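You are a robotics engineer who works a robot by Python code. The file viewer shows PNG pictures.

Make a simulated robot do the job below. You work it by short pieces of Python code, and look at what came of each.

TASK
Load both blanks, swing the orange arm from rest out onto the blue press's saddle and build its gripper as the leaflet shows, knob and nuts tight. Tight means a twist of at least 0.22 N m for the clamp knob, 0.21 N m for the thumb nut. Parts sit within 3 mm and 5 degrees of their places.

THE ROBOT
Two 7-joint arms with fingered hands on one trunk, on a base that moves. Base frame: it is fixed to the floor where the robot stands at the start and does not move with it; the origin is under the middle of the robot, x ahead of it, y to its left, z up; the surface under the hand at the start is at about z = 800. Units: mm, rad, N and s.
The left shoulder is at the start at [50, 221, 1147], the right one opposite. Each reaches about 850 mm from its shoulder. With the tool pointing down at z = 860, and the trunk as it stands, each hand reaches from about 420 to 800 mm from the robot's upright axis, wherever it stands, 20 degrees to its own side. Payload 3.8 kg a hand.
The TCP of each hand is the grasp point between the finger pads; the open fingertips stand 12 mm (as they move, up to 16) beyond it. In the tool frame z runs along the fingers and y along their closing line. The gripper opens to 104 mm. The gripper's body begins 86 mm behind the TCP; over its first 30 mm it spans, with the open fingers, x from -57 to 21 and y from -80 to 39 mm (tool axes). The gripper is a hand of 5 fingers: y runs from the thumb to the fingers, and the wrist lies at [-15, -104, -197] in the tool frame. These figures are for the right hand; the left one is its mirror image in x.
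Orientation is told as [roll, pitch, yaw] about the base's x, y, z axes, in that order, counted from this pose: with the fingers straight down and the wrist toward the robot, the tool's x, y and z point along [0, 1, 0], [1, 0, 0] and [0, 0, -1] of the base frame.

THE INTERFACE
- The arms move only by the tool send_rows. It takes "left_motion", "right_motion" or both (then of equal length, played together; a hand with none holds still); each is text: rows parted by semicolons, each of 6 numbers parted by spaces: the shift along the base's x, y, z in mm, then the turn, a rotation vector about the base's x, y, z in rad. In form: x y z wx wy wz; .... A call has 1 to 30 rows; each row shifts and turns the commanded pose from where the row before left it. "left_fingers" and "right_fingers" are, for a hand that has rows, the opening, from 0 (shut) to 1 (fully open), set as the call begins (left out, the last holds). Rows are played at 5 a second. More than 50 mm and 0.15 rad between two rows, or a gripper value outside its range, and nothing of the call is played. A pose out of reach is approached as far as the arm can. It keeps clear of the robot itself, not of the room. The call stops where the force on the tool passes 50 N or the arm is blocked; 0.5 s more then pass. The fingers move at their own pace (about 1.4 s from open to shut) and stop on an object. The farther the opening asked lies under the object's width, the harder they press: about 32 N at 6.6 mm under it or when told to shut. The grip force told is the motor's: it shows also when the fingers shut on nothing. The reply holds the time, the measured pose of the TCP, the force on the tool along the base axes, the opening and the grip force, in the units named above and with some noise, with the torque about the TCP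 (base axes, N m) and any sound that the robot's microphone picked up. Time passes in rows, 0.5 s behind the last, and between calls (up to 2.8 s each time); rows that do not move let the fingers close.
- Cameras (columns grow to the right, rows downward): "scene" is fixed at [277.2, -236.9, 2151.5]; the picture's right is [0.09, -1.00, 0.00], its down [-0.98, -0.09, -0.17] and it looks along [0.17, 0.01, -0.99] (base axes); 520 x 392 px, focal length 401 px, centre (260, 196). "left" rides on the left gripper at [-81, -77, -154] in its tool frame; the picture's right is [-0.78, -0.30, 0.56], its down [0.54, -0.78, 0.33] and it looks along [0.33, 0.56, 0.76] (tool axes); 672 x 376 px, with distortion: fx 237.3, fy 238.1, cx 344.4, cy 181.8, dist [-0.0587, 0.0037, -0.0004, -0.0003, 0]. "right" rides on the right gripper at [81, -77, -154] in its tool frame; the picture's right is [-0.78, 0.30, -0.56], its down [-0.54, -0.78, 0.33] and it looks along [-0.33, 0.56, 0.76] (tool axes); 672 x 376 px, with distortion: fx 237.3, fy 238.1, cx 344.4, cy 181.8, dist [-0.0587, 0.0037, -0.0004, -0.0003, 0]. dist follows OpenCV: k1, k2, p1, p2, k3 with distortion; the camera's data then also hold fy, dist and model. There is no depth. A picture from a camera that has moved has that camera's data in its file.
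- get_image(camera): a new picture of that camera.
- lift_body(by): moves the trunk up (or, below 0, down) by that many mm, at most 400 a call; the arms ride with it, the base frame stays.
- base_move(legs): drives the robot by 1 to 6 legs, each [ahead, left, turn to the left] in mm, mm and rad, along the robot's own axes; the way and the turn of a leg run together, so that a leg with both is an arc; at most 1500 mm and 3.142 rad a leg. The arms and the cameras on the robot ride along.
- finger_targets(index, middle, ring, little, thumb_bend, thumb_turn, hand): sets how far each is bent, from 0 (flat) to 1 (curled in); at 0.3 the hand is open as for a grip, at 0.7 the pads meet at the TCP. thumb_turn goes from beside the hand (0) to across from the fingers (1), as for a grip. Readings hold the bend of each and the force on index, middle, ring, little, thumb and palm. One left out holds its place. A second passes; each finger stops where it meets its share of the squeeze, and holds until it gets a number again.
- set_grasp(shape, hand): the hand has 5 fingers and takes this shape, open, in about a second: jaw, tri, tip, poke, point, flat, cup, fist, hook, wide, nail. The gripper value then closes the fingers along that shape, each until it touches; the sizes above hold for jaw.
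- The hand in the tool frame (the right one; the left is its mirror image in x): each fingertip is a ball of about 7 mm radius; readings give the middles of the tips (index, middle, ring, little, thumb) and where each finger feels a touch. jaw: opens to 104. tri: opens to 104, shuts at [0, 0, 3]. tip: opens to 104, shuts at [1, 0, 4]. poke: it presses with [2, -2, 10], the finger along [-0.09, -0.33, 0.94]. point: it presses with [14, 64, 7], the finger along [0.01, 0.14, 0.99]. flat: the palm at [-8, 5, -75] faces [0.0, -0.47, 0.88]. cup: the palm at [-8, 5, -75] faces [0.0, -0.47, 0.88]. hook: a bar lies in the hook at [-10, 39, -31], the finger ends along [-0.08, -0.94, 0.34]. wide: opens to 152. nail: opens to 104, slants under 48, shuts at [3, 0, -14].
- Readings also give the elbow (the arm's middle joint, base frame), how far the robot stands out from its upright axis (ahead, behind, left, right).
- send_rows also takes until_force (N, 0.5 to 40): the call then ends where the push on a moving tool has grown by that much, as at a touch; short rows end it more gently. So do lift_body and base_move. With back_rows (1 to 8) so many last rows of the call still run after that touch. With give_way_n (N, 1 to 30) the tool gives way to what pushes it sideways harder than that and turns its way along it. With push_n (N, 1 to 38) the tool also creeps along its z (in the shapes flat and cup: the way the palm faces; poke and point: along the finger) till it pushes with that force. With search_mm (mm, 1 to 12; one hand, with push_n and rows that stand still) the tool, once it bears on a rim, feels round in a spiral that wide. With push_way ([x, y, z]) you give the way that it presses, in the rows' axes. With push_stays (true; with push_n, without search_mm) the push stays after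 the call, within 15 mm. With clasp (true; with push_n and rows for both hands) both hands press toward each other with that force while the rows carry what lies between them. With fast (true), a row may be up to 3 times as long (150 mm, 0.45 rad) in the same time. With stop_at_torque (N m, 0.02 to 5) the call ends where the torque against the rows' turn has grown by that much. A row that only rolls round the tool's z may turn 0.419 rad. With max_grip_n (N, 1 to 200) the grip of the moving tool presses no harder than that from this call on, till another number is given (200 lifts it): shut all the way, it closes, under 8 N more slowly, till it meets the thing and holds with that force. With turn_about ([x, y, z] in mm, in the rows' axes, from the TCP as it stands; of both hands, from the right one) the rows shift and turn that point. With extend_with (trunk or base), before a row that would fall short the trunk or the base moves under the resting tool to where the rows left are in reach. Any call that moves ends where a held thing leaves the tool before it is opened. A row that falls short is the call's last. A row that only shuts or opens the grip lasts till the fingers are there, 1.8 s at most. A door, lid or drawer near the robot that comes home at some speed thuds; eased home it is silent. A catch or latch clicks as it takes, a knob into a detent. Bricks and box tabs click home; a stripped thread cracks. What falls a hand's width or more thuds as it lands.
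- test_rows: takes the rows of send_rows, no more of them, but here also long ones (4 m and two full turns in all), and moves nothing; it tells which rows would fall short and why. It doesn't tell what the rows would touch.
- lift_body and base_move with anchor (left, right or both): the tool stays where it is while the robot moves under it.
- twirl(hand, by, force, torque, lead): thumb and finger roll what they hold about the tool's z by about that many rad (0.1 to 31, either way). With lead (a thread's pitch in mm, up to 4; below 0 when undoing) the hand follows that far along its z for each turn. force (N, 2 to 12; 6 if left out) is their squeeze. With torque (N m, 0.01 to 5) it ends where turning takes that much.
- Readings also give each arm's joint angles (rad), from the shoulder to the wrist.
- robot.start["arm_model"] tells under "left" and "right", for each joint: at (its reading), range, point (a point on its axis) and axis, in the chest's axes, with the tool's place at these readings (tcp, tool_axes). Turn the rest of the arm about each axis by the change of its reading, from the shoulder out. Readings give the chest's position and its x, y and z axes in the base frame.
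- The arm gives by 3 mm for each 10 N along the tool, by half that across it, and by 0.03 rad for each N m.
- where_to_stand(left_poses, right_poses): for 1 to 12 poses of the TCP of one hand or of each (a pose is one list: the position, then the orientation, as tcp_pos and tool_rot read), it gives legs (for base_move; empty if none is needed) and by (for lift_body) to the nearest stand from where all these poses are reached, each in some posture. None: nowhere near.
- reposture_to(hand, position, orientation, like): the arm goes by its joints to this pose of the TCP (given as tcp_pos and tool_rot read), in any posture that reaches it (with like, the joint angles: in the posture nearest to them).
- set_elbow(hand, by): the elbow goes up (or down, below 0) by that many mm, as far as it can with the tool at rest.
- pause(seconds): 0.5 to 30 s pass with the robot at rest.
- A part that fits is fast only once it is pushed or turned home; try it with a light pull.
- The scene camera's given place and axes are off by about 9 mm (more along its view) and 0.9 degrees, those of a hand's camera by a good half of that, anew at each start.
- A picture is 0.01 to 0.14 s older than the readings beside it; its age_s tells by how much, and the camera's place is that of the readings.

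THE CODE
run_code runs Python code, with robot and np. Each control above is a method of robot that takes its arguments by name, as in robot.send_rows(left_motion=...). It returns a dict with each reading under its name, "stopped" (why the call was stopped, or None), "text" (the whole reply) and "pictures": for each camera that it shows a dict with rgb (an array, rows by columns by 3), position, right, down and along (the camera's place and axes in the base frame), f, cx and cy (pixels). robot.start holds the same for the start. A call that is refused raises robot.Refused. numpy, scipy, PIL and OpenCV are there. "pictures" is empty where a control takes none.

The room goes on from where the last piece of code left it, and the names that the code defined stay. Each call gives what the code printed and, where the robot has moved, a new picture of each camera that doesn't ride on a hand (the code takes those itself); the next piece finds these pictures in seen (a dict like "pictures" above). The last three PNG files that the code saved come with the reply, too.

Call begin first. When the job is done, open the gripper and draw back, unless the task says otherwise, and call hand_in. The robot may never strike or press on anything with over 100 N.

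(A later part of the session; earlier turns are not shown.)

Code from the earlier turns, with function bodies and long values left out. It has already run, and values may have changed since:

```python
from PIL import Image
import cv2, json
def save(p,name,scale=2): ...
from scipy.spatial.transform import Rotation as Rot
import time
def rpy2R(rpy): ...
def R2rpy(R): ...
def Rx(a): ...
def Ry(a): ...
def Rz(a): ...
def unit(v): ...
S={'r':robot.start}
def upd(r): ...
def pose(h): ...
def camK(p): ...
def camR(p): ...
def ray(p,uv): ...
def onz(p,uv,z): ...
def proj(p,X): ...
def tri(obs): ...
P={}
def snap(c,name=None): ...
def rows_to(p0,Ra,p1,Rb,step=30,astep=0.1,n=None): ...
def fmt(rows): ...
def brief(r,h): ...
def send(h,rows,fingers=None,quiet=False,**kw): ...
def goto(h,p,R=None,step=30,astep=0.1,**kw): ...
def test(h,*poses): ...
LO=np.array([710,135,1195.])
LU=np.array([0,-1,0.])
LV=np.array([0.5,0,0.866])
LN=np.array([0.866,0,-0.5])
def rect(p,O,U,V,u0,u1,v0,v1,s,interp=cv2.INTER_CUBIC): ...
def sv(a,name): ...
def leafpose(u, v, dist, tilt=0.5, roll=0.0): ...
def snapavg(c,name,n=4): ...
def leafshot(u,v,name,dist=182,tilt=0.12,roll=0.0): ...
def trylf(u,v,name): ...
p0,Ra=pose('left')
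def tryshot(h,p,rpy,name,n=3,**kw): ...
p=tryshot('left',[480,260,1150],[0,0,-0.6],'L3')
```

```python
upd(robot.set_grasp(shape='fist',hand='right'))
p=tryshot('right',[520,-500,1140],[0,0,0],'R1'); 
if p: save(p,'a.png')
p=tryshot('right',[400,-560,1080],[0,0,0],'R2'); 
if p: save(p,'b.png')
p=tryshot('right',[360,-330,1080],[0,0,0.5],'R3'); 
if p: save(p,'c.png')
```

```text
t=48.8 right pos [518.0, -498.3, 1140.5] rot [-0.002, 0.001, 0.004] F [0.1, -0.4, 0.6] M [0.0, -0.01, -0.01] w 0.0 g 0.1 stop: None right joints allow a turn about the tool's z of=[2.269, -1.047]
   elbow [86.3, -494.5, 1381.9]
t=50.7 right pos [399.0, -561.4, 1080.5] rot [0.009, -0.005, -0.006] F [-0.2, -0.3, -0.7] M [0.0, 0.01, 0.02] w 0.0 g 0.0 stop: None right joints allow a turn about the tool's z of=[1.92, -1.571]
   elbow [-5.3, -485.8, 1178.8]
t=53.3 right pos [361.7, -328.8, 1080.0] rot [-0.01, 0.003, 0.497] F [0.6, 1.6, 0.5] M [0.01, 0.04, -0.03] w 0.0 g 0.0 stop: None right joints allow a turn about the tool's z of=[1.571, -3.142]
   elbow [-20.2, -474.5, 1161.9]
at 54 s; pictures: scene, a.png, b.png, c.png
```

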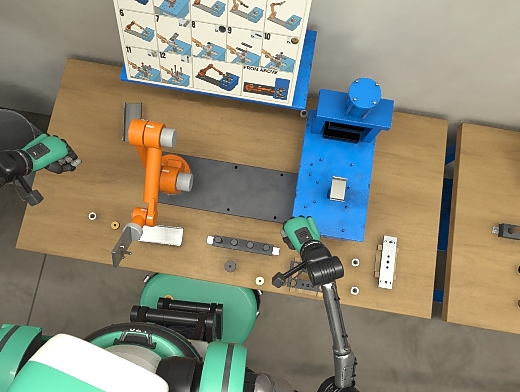

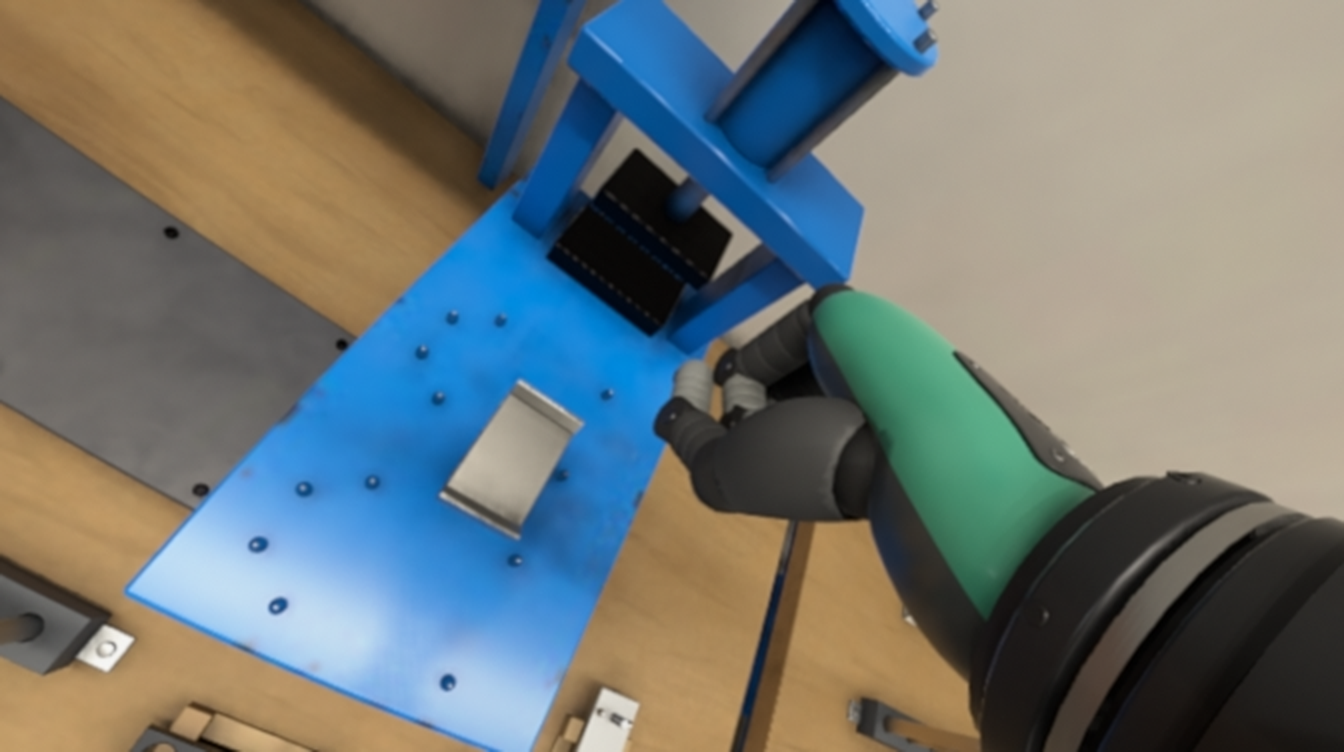

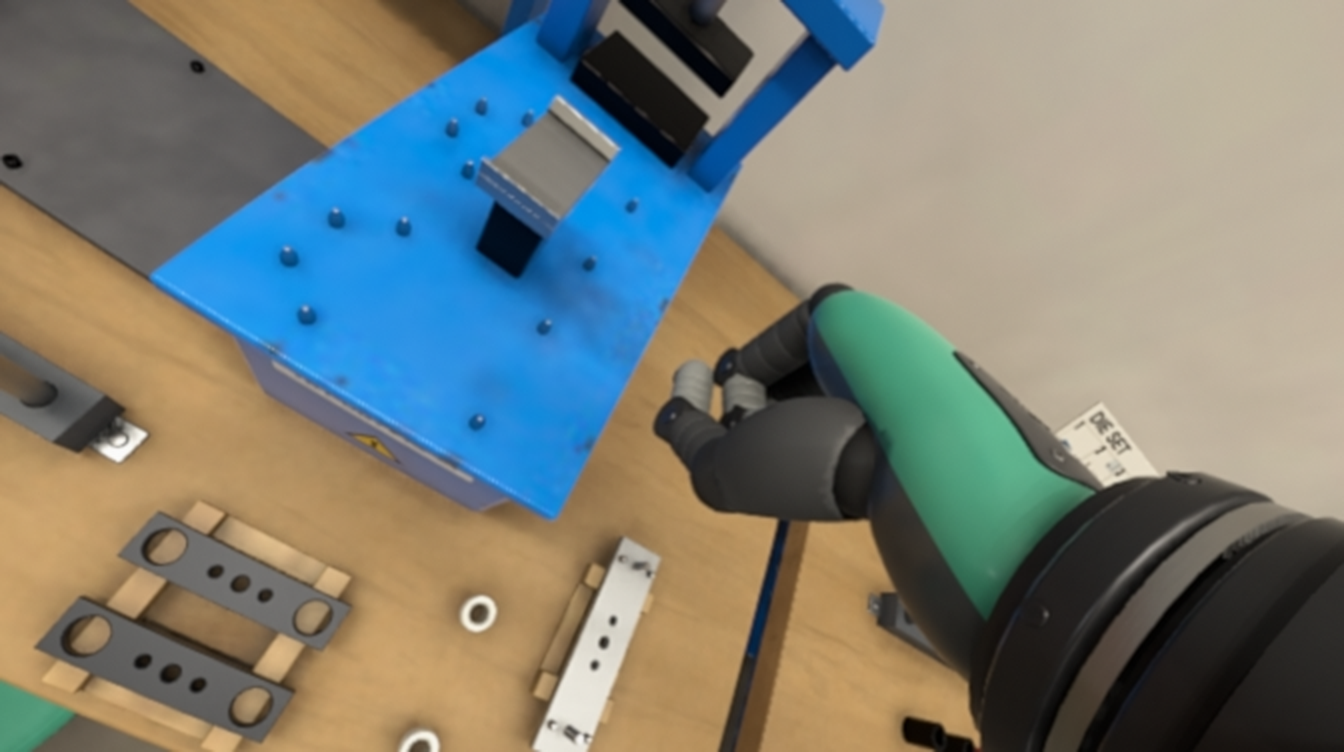

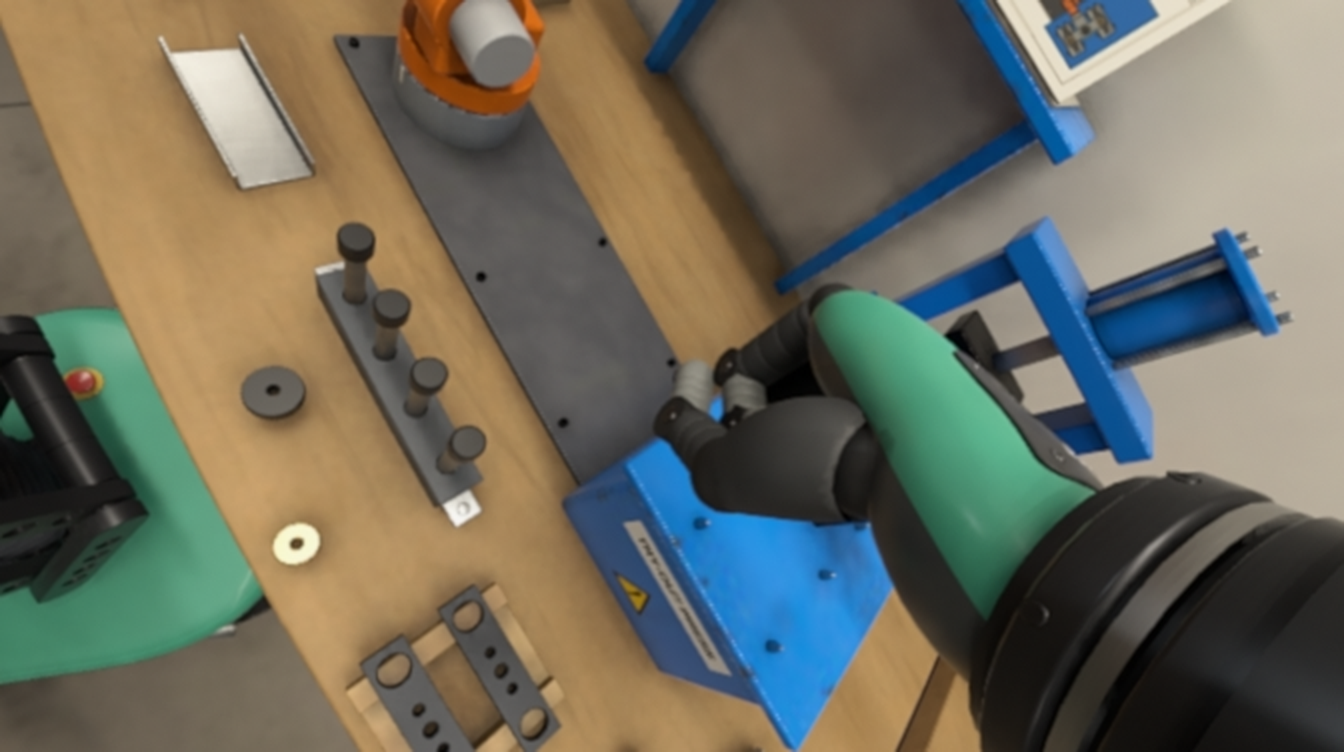

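```python
for i,(pp,rr) in enumerate([([400,-250,1080],[0,0,1.3]),([480,-230,1100],[0,0,2.0]),([420,-230,1050],[0.3,0,0.9]),([330,-330,1030],[0,0.25,0.3]),([330,-450,1030],[0,0.2,0]),([300,-640,1030],[0,0.1,-0.5]),([380,-680,1080],[0.3,0,-0.9]),([450,-620,1150],[0.4,0,0.3]),([520,-480,1150],[0,0,1.0])]):
    if i==7: goto('right',pose('right')[0]+[0,0,80],quiet=True)
    p=tryshot('right',pp,rr,f'R{4+i}')
def montage(names,fn,cols=3,s=0.8):
    ims=[cv2.resize(P[n]['rgb'],None,fx=s,fy=s,interpolation=cv2.INTER_AREA) for n in names if n in P]
    for im,n in zip(ims,[n for n in names if n in P]): cv2.putText(im,n,(5,20),0,0.7,(255,0,0),2)
    while len(ims)%cols: ims.append(np.zeros_like(ims[0]))
    sv(np.vstack([np.hstack(ims[i:i+cols]) for i in range(0,len(ims),cols)]),fn)
montage([f'R{i}' for i in range(4,13)],'a.png')
```

```text
t=56.1 right pos [399.3, -250.7, 1081.2] rot [0.005, 0.0, 1.301] F [-0.3, -0.2, 0.0] M [0.0, 0.01, 0.01] w 0.0 g 0.1 stop: None right joints allow a turn about the tool's z of=[2.094, -2.618]
   elbow [97.6, -479.0, 1186.8]
t=58.5 right pos [480.7, -229.4, 1097.7] rot [-0.002, -0.003, 2.001] F [-0.4, -0.6, -0.7] M [0.02, -0.01, -0.02] w 0.0 g 0.0 stop: None right joints allow a turn about the tool's z of=[4.189, -1.571]
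   elbow [230.4, -395.7, 1207.3]
t=61.8 right pos [419.7, -230.1, 1050.9] rot [0.307, 0.002, 0.9] F [-0.2, 0.3, 0.3] M [0.0, -0.04, 0.0] w 0.0 g 0.0 stop: None right joints allow a turn about the tool's z of=[3.316, -2.618]
   elbow [109.5, -481.5, 1211.7]
t=64.1 right pos [329.5, -331.0, 1029.3] rot [-0.006, 0.245, 0.298] F [-0.4, -0.9, 0.0] M [-0.03, -0.05, -0.05] w 0.0 g 0.0 stop: None right joints allow a turn about the tool's z of=[1.222, -3.316]
   elbow [13.7, -506.1, 1364.6]
t=65.9 right pos [330.5, -449.6, 1031.0] rot [0.006, 0.2, 0.003] F [-0.4, 0.6, 0.1] M [0.02, -0.03, 0.0] w 0.0 g 0.0 stop: None right joints allow a turn about the tool's z of=[1.571, -3.142]
   elbow [-14.6, -492.7, 1408.6]
t=68.3 right pos [300.3, -640.0, 1029.7] rot [0.002, 0.104, -0.497] F [1.2, -0.3, -0.3] M [0.01, -0.01, 0.03] w 0.0 g 0.0 stop: None right joints allow a turn about the tool's z of=[0.0, 0.0]
   elbow [-33.0, -492.4, 1410.6]
t=70.4 right pos [381.1, -680.3, 1079.0] rot [0.293, 0.004, -0.903] F [0.3, 0.4, -0.1] M [-0.03, 0.04, -0.04] w 0.0 g 0.0 stop: None right joints allow a turn about the tool's z of=[1.92, 0.0]
   elbow [-9.1, -498.7, 1388.7]
R11 right hand would fall short: row 1 (row 1: the arm is stretched; short by 5.0 mm and 0.052 rad; no clear posture reaches the last pose from here; it does with the base 0.0 mm ahead and -100.0 to the l
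t=76.5 right pos [518.3, -478.5, 1152.0] rot [0.005, 0.004, 1.002] F [-0.3, -1.1, 0.2] M [-0.03, 0.01, 0.02] w 0.0 g 0.1 stop: None right joints allow a turn about the tool's z of=[3.491, -0.349]
   elbow [178.4, -462.3, 1268.9]
at 77 s; pictures: scene, a.png
```

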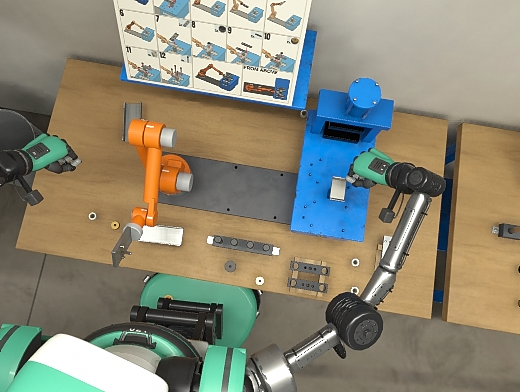

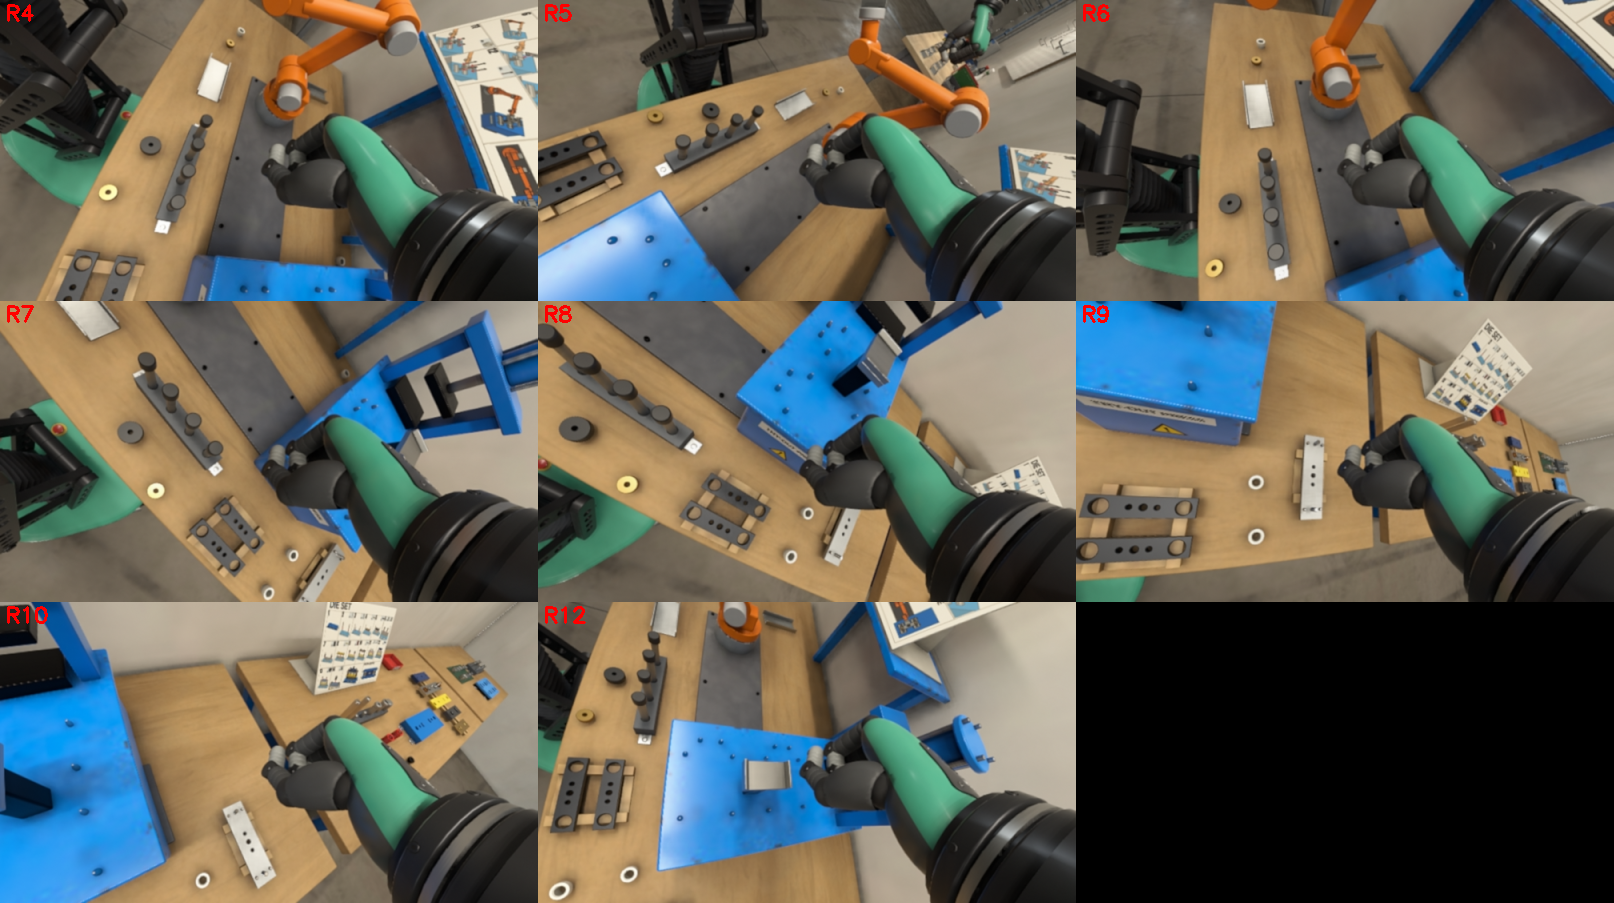

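```python
P['s2']=dict(seen['scene'])
for i,(pp,rr) in enumerate([([450,250,1100],[0,0,-1.3]),([520,260,1080],[0,0,-1.9]),([600,270,1020],[0,0,-0.8]),([620,280,1000],[0,0,-0.1]),([450,300,1000],[0,0,0.3]),([380,290,1000],[0,0.1,-0.3]),([400,280,1050],[-0.3,0,-0.8])]):
    p=tryshot('left',pp,rr,f'L{4+i}')
montage([f'L{i}' for i in range(4,11)],'a.png')
```

```text
t=79.0 left pos [451.1, 251.5, 1100.4] rot [0.001, 0.0, -1.306] F [-0.3, 0.0, 0.3] M [0.06, 0.02, 0.03] w 96.0 g 0.0 stop: None left joints allow a turn about the tool's z of=[2.269, -3.491]
   elbow [136.7, 487.0, 1261.8]
t=81.1 left pos [519.9, 259.6, 1080.0] rot [0.001, -0.005, -1.904] F [1.4, 0.9, -0.3] M [-0.01, -0.01, -0.02] w 96.0 g 0.0 stop: None left joints allow a turn about the tool's z of=[1.396, -4.538]
   elbow [241.0, 398.7, 1251.5]
t=84.4 left pos [599.9, 270.2, 1019.5] rot [0.001, 0.008, -0.795] F [0.3, 0.1, 0.3] M [0.04, -0.01, 0.02] w 96.0 g 0.0 stop: None left joints allow a turn about the tool's z of=[0.698, -2.793]
   elbow [212.8, 420.1, 1230.4]
t=86.7 left pos [621.0, 278.9, 1000.4] rot [-0.003, -0.007, -0.095] F [0.3, 0.5, -0.1] M [-0.03, 0.01, -0.03] w 96.0 g 0.0 stop: None left joints allow a turn about the tool's z of=[1.047, -1.745]
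   elbow [212.8, 428.0, 1228.3]
t=88.9 left pos [450.4, 299.8, 1000.1] rot [0.004, 0.006, 0.297] F [-0.7, 0.3, -0.4] M [-0.01, 0.01, -0.01] w 96.0 g 0.1 stop: None left joints allow a turn about the tool's z of=[3.84, -1.92]
   elbow [101.7, 497.1, 1262.3]
t=91.2 left pos [378.3, 292.3, 1000.9] rot [0.0, 0.096, -0.298] F [-0.4, 0.2, 0.7] M [0.01, -0.01, 0.01] w 96.0 g 0.0 stop: None left joints allow a turn about the tool's z of=[3.491, -2.269]
   elbow [44.2, 513.6, 1297.9]
t=93.9 left pos [399.2, 278.5, 1047.9] rot [-0.302, -0.002, -0.805] F [-0.8, -0.2, -0.2] M [-0.03, 0.01, -0.01] w 96.0 g 0.0 stop: None left joints allow a turn about the tool's z of=[2.618, -3.316]
   elbow [72.7, 509.1, 1286.4]
at 94 s; pictures: scene, a.png
```

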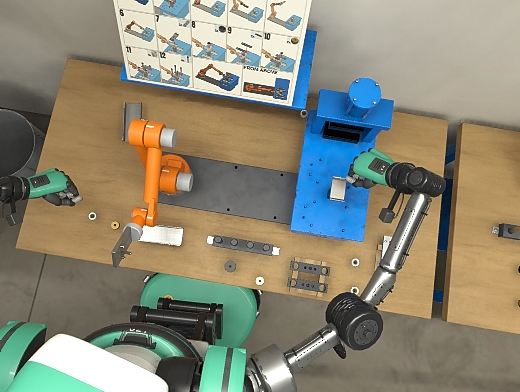

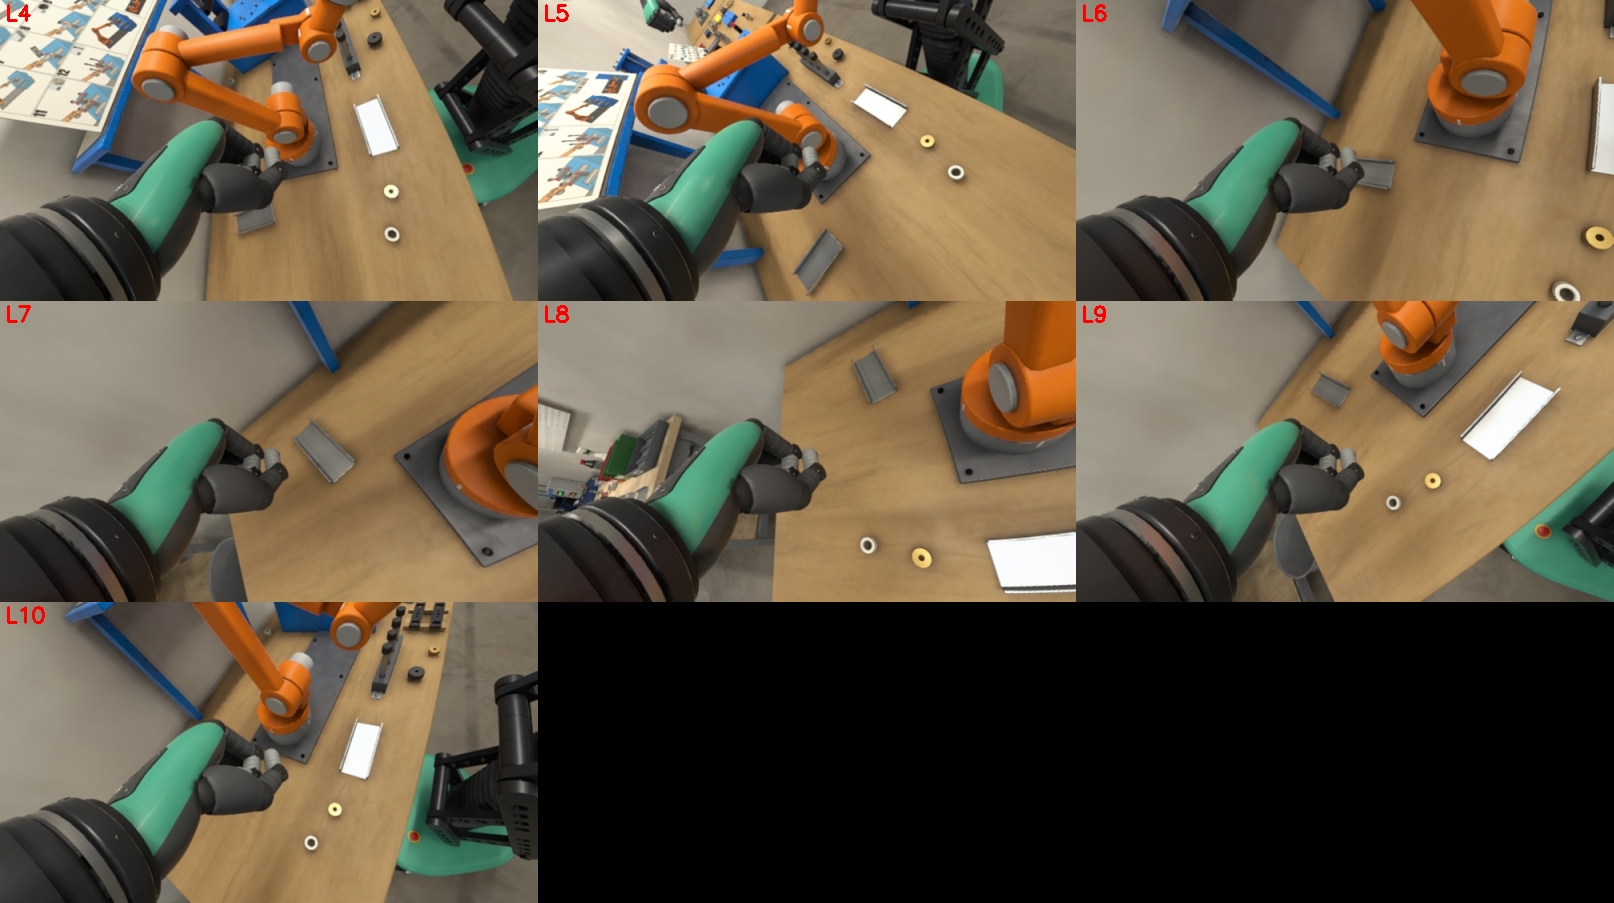

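```python
from scipy.optimize import least_squares
CAL={'left':np.zeros(6),'right':np.zeros(6),'scene':np.zeros(6)}
def corr(p,c=None):
    if isinstance(p,str): p=P[p]
    cam=p.get('cam','scene')
    if c is None: c=CAL[cam]
    R=camR(p); U,_,Vt=np.linalg.svd(R); R=U@Vt
    q=dict(p); q['position']=np.array(p['position'])+R@c[:3]
    R2=R@Rot.from_rotvec(c[3:]).as_matrix()
    q['right'],q['down'],q['along']=R2.T
    return q
h2=lambda a,b:(a/2-0.25,b/2-0.25)
LM={}
def T(*obs,show=True):
    X,e=tri([(corr(n),h2(*uv)) for n,uv in obs])
    if show: print(X,e)
    return X
LM['b1']=T(('L2',(934,461)),('L3',(820,358)))
LM['b2']=T(('L2',(1002,586)),('L3',(947,419)),('R3',(354,43)))
LM['b3']=T(('L2',(1177,346)),('L3',(936,157)),('R3',(602,242)))
LM['b4']=T(('L2',(1294,475)),('L3',(1081,178)),('R3',(480,276)))
LM['b5']=T(('L2',(1339,264)),('R3',(671,363)),('R1',(342,344)))
LM['b6']=T(('L3',(1147,49)),('R3',(563,422)),('R1',(200,490)))
LM['nutL']=T(('L2',(977,728)),('L3',(1028,576)))
LM['bushL']=T(('L2',(897,729)),('L3',(957,644)))
LM['knob']=T(('R3',(273,390)),('l0',(1246,687)),('r0',(139,480)))
LM['nutR']=T(('R3',(296,544)),('r0',(227,571)))
LM['bush1']=T(('R2',(478,613)),('r0',(565,599)))
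LM['bush2']=T(('R2',(419,747)),('r0',(532,685)))
LM['railB']=T(('R2',(240,583)),('r0',(428,581)),('R3',(501,671)))
LM['railA']=T(('R2',(170,672)),('r0',(395,636)),('R3',(430,729)))
LM['bar']=onz(corr('R2'),h2(604,642),830); print(LM['bar'])
LM['bushB']=T(('L2',(1204,104)),('L1',(1106,323)))
for a,b in [((453,316),(481,103)),((422,351),(452,125)),((500,319),(528,116)),((438,397),(468,168)),((607,393),(631,204)),((560,474),(589,262)),((304,488),(336,215)),((258,543),(289,254)),((278,604),(306,313)),((372,480),(403,224)),((515,560),(544,325)),((448,682),(477,421))]:
    T(('R1',a),('R2',b))
print('saddle'); T(('R1',(521,380)),('R2',(558,96))); T(('R1',(584,423)),('R2',(620,150)))
print('bed corner'); T(('R1',(126,592)),('R2',(150,276)))
```

```text
[618.1  139.41 817.34] [array([-0.2, -0. ]), array([ 0.2, -0.1])]
[473.75 147.09 804.66] [array([-0.1, -1. ]), array([0.5, 0.3]), array([-0.6, -0.4])]
[ 608.49 -137.71  805.79] [array([ 0. , -0.9]), array([0.6, 0.4]), array([-0.1, -0.3])]
[ 457.91 -129.41  805.83] [array([-0.3, -0.8]), array([0.8, 0.2]), array([ 0. , -0.2])]
[ 598.9  -299.72  802.46] [array([0.6, 0. ]), array([-0.5,  0.5]), array([ 0.3, -1.2])]
[ 447.79 -291.79  807.12] [array([ 1.7, -0. ]), array([0.1, 0.7]), array([ 0.6, -2.5])]
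[362.9  241.04 810.54] [array([-0.4, -0.2]), array([ 0.6, -0.1])]
[384.09 317.7  818.6 ] [array([-0.5, -0.2]), array([ 0.7, -0.2])]
[ 268.8  -159.3   807.31] [array([-1.7,  1.3]), array([-0.6, -3.2]), array([-2.6, -0.1])]
[ 232.68 -261.15  776.42] [array([-0.3,  0.4]), array([ 0.1, -0.3])]
[ 326.52 -569.2   823.97] [array([-0. , -0.9]), array([0. , 0.6])]
[ 237.69 -574.67  816.22] [array([-0.1, -0.3]), array([0.1, 0.2])]
[ 291.46 -424.29  816.32] [array([ 0.8, -1.6]), array([-0.5,  0.1]), array([-0.3,  1.4])]
[ 236.5  -421.38  815.8 ] [array([ 1.4, -1.7]), array([-1.1, -0. ]), array([-0.1,  1.9])]
[ 338.17 -672.83  830.  ]
[ 833.25 -360.09  804.82] [array([0.1, 0.1]), array([-0.1, -0.1])]
[ 594.53 -381.77  978.27] [array([-0.2, -0. ]), array([0.2, 0.1])]
[ 562.64 -380.12  978.12] [array([-0.1, -0. ]), array([0.1, 0. ])]
[ 611.46 -407.95  979.11] [array([0.3, 0. ]), array([-0.3, -0.1])]
[ 542.67 -404.02  976.15] [array([0.1, 0. ]), array([-0.1, -0. ])]
[ 608.61 -501.68  975.08] [array([0., 0.]), array([-0., -0.])]
[ 537.35 -497.26  974.9 ] [array([0.5, 0. ]), array([-0.5, -0.1])]
[ 464.53 -374.51  976.24] [array([-0.,  0.]), array([0., 0.])]
[ 433.17 -372.6   974.59] [array([ 0.1, -0. ]), array([-0.1, -0. ])]
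[ 412.34 -396.5   973.13] [array([-0.1,  0. ]), array([0.1, 0. ])]
[ 483.02 -400.24  974.9 ] [array([ 0., -0.]), array([-0., -0.])]
[ 476.77 -494.68  975.32] [array([0., 0.]), array([-0., -0.])]
[ 406.58 -491.29  972.76] [array([ 0.1, -0. ]), array([-0.1, -0. ])]
saddle
[ 542.93 -435.33 1063.48] [array([-0.2, -0. ]), array([0.2, 0.1])]
[ 540.64 -474.76 1062.84] [array([0.2, 0. ]), array([-0.2, -0. ])]
bed corner
[ 393.04 -338.11  968.6 ] [array([-0.6,  0.1]), array([0.6, 0.1])]
at 94 s; pictures: none, as the robot has not moved
```

```python
EX=np.array([1.,0,0]);EY=np.array([0,1.,0]);EZ=np.array([0,0,1.])
def top(p,c,half,s,z=None,hx=None):
    # top-down patch: right = -y, up = +x
    c=np.array(c,float)
    if hx is None: hx=half
    return rect(p,c,-EY,EX,-half,half+1e-6,-hx-1e-6,hx,s)
def inview(p,X,m=8):
    Xc=(X-p['position'])@camR(p)
    if Xc[2]<30 or np.hypot(Xc[0],Xc[1])/Xc[2]>2.0: return False
    uv=proj(p,X); H,W=p['rgb'].shape[:2]
    return m<uv[0]<W-m and m<uv[1]<H-m
def gray(a): return cv2.cvtColor(a,cv2.COLOR_RGB2GRAY).astype(np.float32)
def subpk(r):
    _,mx,_,(x,y)=cv2.minMaxLoc(r)
    if x in(0,r.shape[1]-1) or y in (0,r.shape[0]-1): return -1,0,0
    dx=(r[y,x-1]-r[y,x+1])/(2*(r[y,x-1]-2*mx+r[y,x+1])-1e-12); dy=(r[y-1,x]-r[y+1,x])/(2*(r[y-1,x]-2*mx+r[y+1,x])-1e-12)
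    return mx,x+dx-(r.shape[1]-1)/2,y+dy-(r.shape[0]-1)/2
def darkspot(p,X,rad,search,s=3):
    a=gray(top(p,X,search+rad*1.7,s)); n=int(rad*1.7*s)
    yy,xx=np.mgrid[-n:n+1,-n:n+1]; rr=np.hypot(xx,yy)/s
    t=cv2.GaussianBlur((rr>rad).astype(np.float32),(0,0),s*1.0)
    mx,dx,dy=subpk(cv2.matchTemplate(a,t,cv2.TM_CCOEFF_NORMED))
    return mx,X-EY*dx/s-EX*dy/s
RAD={**{f'b{i}':5.5 for i in range(1,7)},'nutL':4.5,'nutR':4.5,'knob':4.5,'bushL':8,'bush1':8,'bush2':8,'railA':6,'railB':6,'bar':6}
for k in RAD:
    if k.startswith('b') and k[1].isdigit(): LM[k][2]=807
LM['nutR'][:]=onz(corr('R3'),h2(296,544),812)
names=[n for n in P if n[0] in 'LRlr']
def gather(search,thr=0.7):
    obs=[];tiles=[]
    for k,rad in RAD.items():
        row=[]
        for n in names:
            p=corr(n)
            if not inview(p,LM[k]): continue
            o,d=ray(p,proj(p,LM[k]))
            if d[2]>-0.45 or np.linalg.norm(LM[k]-o)>750: continue
            mx,X=darkspot(p,LM[k],rad,search)
            if mx>thr:
                obs.append((n,k,proj(p,X)))
                t=top(p,X,18,2)[:72,:72].copy(); t[36,36]=(255,0,0); cv2.putText(t,n,(0,10),0,0.35,(255,0,0),1); row.append(t)
        tiles.append(row)
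    m=max(len(r) for r in tiles)
    return obs,np.vstack([np.hstack(r+[np.zeros((72,72,3),np.uint8)]*(m-len(r))) for r in tiles])
obs,im=gather(9); sv(im,'a.png'); print(len(obs))
```

```text
115
at 94 s; pictures: a.png
```

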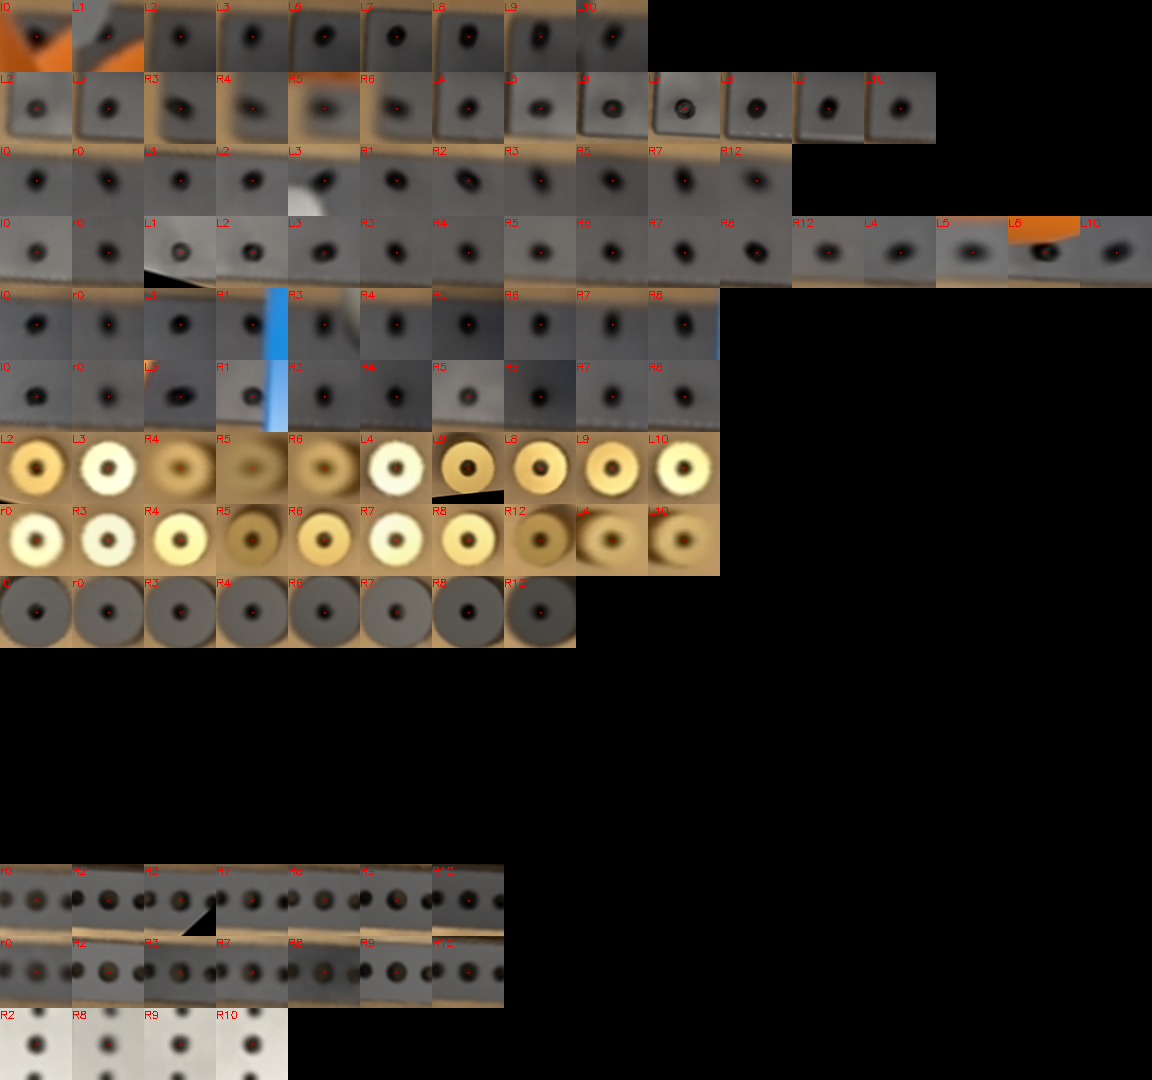

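```python
def leafobs(search=8):
    out=[]
    ref=['lf3','lf4','lf5','lf6','lf7','lf2']
    lnames=['lf1','lf2','lf3','lf4','lf5','lf6','lf7','L1','L2','l0','L3','L4','L5','R4','R3','R12','R6']
    k=0
    for (u,v) in [(22,262),(105,258),(187,258),(270,255),(352,255),(22,170),(105,170),(187,168),(270,166),(352,166),(22,78),(105,78),(187,85),(310,76),(350,76),(415,170),(247,170),(165,170),(83,82),(165,82),(210,35),(395,30),(300,30),(135,40),(50,35),(215,120),(380,130),(210,225),(130,215),(290,225),(372,225)]:
        key=f'lf_{u}_{v}'
        X=LM.get(key,LO+u*LU+v*LV)
        cand=[n for n in lnames if all(inview(corr(n),X+a*LU+b*LV,2) for a in(-14,14) for b in (-14,14))]
        def okm(n):
            uv=proj(corr(n),X); 
            if P[n]['cam']=='left': return uv[0]>385 or uv[1]<125
            return uv[0]<295 or uv[1]<125
        cand=[n for n in cand if okm(n)]
        if len(cand)<3: continue
        cand.sort(key=lambda n: np.linalg.norm(corr(n)['position']-X))
        s=2
        t=cv2.GaussianBlur(gray(rect(corr(cand[0]),X,LU,LV,-13,13.01,-13.01,13,s)),(0,0),1.5)
        oo=[(cand[0],key,proj(corr(cand[0]),X))]
        for n in cand[1:]:
            a=gray(rect(corr(n),X,LU,LV,-13-search,13.01+search,-13.01-search,13+search,s))
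            mx,dx,dy=subpk(cv2.matchTemplate(a,t,cv2.TM_CCOEFF_NORMED))
            if mx>0.8: oo.append((n,key,proj(corr(n),X+LU*dx/s-LV*dy/s)))
        if len(oo)>=3: out+=oo; LM[key]=X
    return out
def BA(obs,sig_t=0.3,sig_r=0.0012):
    keys=sorted({o[1] for o in obs}); ims=sorted({o[0] for o in obs})
    ki={k:i for i,k in enumerate(keys)}
    byim={n:([ki[o[1]] for o in obs if o[0]==n],np.array([o[2] for o in obs if o[0]==n])) for n in ims}
    x0=np.r_[CAL['left'],CAL['right'],np.zeros(6*len(ims)),np.concatenate([LM[k] for k in keys])]
    def f(x):
        X=x[12+6*len(ims):].reshape(-1,3); res=[]
        for j,n in enumerate(ims):
            c=x[:6] if P[n]['cam']=='left' else x[6:12]
            q=corr(n,c+x[12+6*j:18+6*j]); idx,uv=byim[n]
            res.append((np.atleast_2d(proj(q,X[idx]))-uv).ravel()/0.25)
        pr=(x[12:12+6*len(ims)].reshape(-1,6)/np.r_[[sig_t]*3,[sig_r]*3]).ravel()
        return np.r_[np.concatenate(res),pr,x[:12]/np.tile(np.r_[[4]*3,[0.008]*3],2)]
    sol=least_squares(f,x0,loss='soft_l1',x_scale=np.r_[np.tile([1,1,1,.003,.003,.003],2+len(ims)),np.ones(3*len(keys))],max_nfev=25)
    x=sol.x; CAL['left']=x[:6];CAL['right']=x[6:12]
    for k in keys: LM[k]=x[12+6*len(ims):].reshape(-1,3)[ki[k]].copy()
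    r=f(x)[:2*len(obs)]*0.25
    sd=np.sqrt(np.diag(np.linalg.inv(sol.jac.T@sol.jac)))
    print('rms px',np.sqrt(np.mean(r**2)),'med',np.median(abs(r)))
    print('left',x[:3],x[3:6]*1000,'sd',sd[:3],sd[3:6]*1000);print('right',x[6:9],x[9:12]*1000,'sd',sd[6:9],sd[9:12]*1000)
    per=x[12:12+6*len(ims)].reshape(-1,6); print('per-image sd',per[:,:3].std(0),per[:,3:].std(0)*1000)
    return sol
for k in ('bushL','bush1','bush2'): RAD.pop(k,None)
t0=time.time()
o2=leafobs(); print(len(o2))
sol=BA(obs+o2); print(time.time()-t0)
obs,im=gather(4,0.75); o2=leafobs(4); print(len(obs),len(o2)); sol=BA(obs+o2)
for k in RAD: print(k,LM[k])
```

```text
51
rms px 0.32310916555936703 med 0.06794128528619581
left [ 3.19 -5.91 -8.06] [-2.7  -1.19  9.28] sd [0.59 0.66 0.48] [1.07 1.18 0.94]
right [-0.52 -2.86 -8.5 ] [-6.8  -0.42  0.73] sd [0.67 0.67 0.61] [1.33 1.24 0.81]
per-image sd [0.23 0.2  0.21] [0.9  1.15 0.5 ]
41.5496723651886
123 57
rms px 0.12198846674622878 med 0.05537573468204471
left [ 4.46 -5.11 -7.91] [-1.64 -2.92  9.14] sd [0.44 0.59 0.44] [1.   0.89 0.81]
right [-1.08 -2.91 -8.09] [-7.01 -0.01  0.14] sd [0.65 0.61 0.58] [1.28 1.19 0.75]
per-image sd [0.15 0.18 0.37] [1.15 1.05 0.55]
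b1 [616.59 134.62 812.23]
b2 [467.4  143.51 811.48]
b3 [ 600.62 -139.59  812.35]
b4 [ 450.97 -130.65  812.06]
b5 [ 590.85 -299.08  812.13]
b6 [ 441.31 -290.18  812.55]
nutL [357.74 237.94 815.68]
nutR [ 228.53 -261.53  816.06]
knob [ 264.46 -160.34  823.86]
railA [ 230.79 -417.31  825.  ]
railB [ 285.68 -420.68  825.38]
bar [ 333.83 -674.44  823.6 ]
at 94 s; pictures: none, as the robot has not moved
```

```python
from PIL import ImageDraw
def tv(n,c,hy,hx,s,grid=10,marks=()):
    p=corr(n) if isinstance(n,str) else n
    c=np.array(c,float); a=top(p,c,hy,s,hx=hx); im=Image.fromarray(a); d=ImageDraw.Draw(im,'RGBA')
    W,H=im.size
    if grid:
        for y in np.arange(np.ceil((c[1]-hy)/grid)*grid,c[1]+hy,grid):
            u=(c[1]+hy-y)*s; d.line([(u,0),(u,H)],fill=(255,0,0,45)); 
            if (y/grid)%2==0: d.text((u+1,0),f'{y:.0f}',fill=(255,255,0,255))
        for x in np.arange(np.ceil((c[0]-hx)/grid)*grid,c[0]+hx,grid):
            v=(c[0]+hx-x)*s; d.line([(0,v),(W,v)],fill=(255,0,0,45)); 
            if (x/grid)%2==0: d.text((0,v+1),f'{x:.0f}',fill=(255,255,0,255))
    for m in marks:
        u=(c[1]+hy-m[1])*s; v=(c[0]+hx-m[0])*s
        if len(m)>3: r=m[3]*s; d.ellipse([u-r,v-r,u+r,v+r],outline=(0,255,0,200))
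        d.line([(u-4,v),(u+4,v)],fill=(0,255,0,255)); d.line([(u,v-4),(u,v+4)],fill=(0,255,0,255))
    if isinstance(n,str): d.text((W-40,H-12),n,fill=(255,0,0,255))
    return np.array(im)
def hs(*a):
    H=max(x.shape[0] for x in a); return np.hstack([np.pad(x,((0,H-x.shape[0]),(0,4),(0,0))) for x in a])
def vs(*a):
    W=max(x.shape[1] for x in a); return np.vstack([np.pad(x,((0,4),(0,W-x.shape[1]),(0,0))) for x in a])
pins=[]
for a,b in [((453,316),(481,103)),((422,351),(452,125)),((500,319),(528,116)),((438,397),(468,168)),((607,393),(631,204)),((560,474),(589,262)),((304,488),(336,215)),((258,543),(289,254)),((278,604),(306,313)),((372,480),(403,224)),((515,560),(544,325)),((448,682),(477,421))]:
    pins.append(T(('R1',a),('R2',b)))
print('saddle'); T(('R1',(521,380)),('R2',(558,96))); T(('R1',(584,423)),('R2',(620,150)))
print('bed corner'); T(('R1',(126,592)),('R2',(150,276)))
sv(hs(tv('R1',[510,-440,975],110,130,3.5),tv('R12',[510,-440,975],110,130,3.5)),'a.png')
sv(vs(hs(tv('L7',[680,230,800],70,80,4),tv('L2',[680,230,800],70,80,4),tv('L5',[680,230,800],70,80,4)),hs(tv('L3',[340,80,800],100,60,4),tv('L9',[340,80,800],100,60,4))),'b.png')
```

```text
[ 590.85 -378.05  983.17] [array([-0., -0.]), array([0., 0.])]
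[ 558.85 -376.31  983.31] [array([0.2, 0. ]), array([-0.2, -0. ])]
[ 607.72 -404.32  983.94] [array([0.4, 0.1]), array([-0.4, -0.1])]
[ 538.69 -400.16  981.63] [array([0.3, 0. ]), array([-0.3, -0.1])]
[ 604.3  -498.13  980.33] [array([0.1, 0. ]), array([-0.1, -0. ])]
[ 532.85 -493.38  980.84] [array([0.6, 0.1]), array([-0.6, -0.1])]
[ 460.59 -370.4   982.35] [array([ 0.3, -0. ]), array([-0.3, -0.1])]
[ 429.22 -368.4   980.99] [array([ 0.5, -0. ]), array([-0.5, -0.1])]
[ 408.3  -392.23  979.85] [array([ 0.3, -0. ]), array([-0.3, -0. ])]
[ 478.95 -396.19  980.95] [array([ 0.3, -0. ]), array([-0.3, -0.1])]
[ 472.21 -490.51  981.89] [array([0.2, 0. ]), array([-0.2, -0. ])]
[ 402.11 -486.79  980.11] [array([ 0.3, -0. ]), array([-0.3, -0. ])]
saddle
[ 539.4  -431.32 1068.85] [array([-0., -0.]), array([0., 0.])]
[ 536.87 -470.78 1068.4 ] [array([0.3, 0. ]), array([-0.3, -0.1])]
bed corner
[ 389.25 -333.8   975.19] [array([ 0., -0.]), array([-0., -0.])]
at 94 s; pictures: a.png, b.png
```

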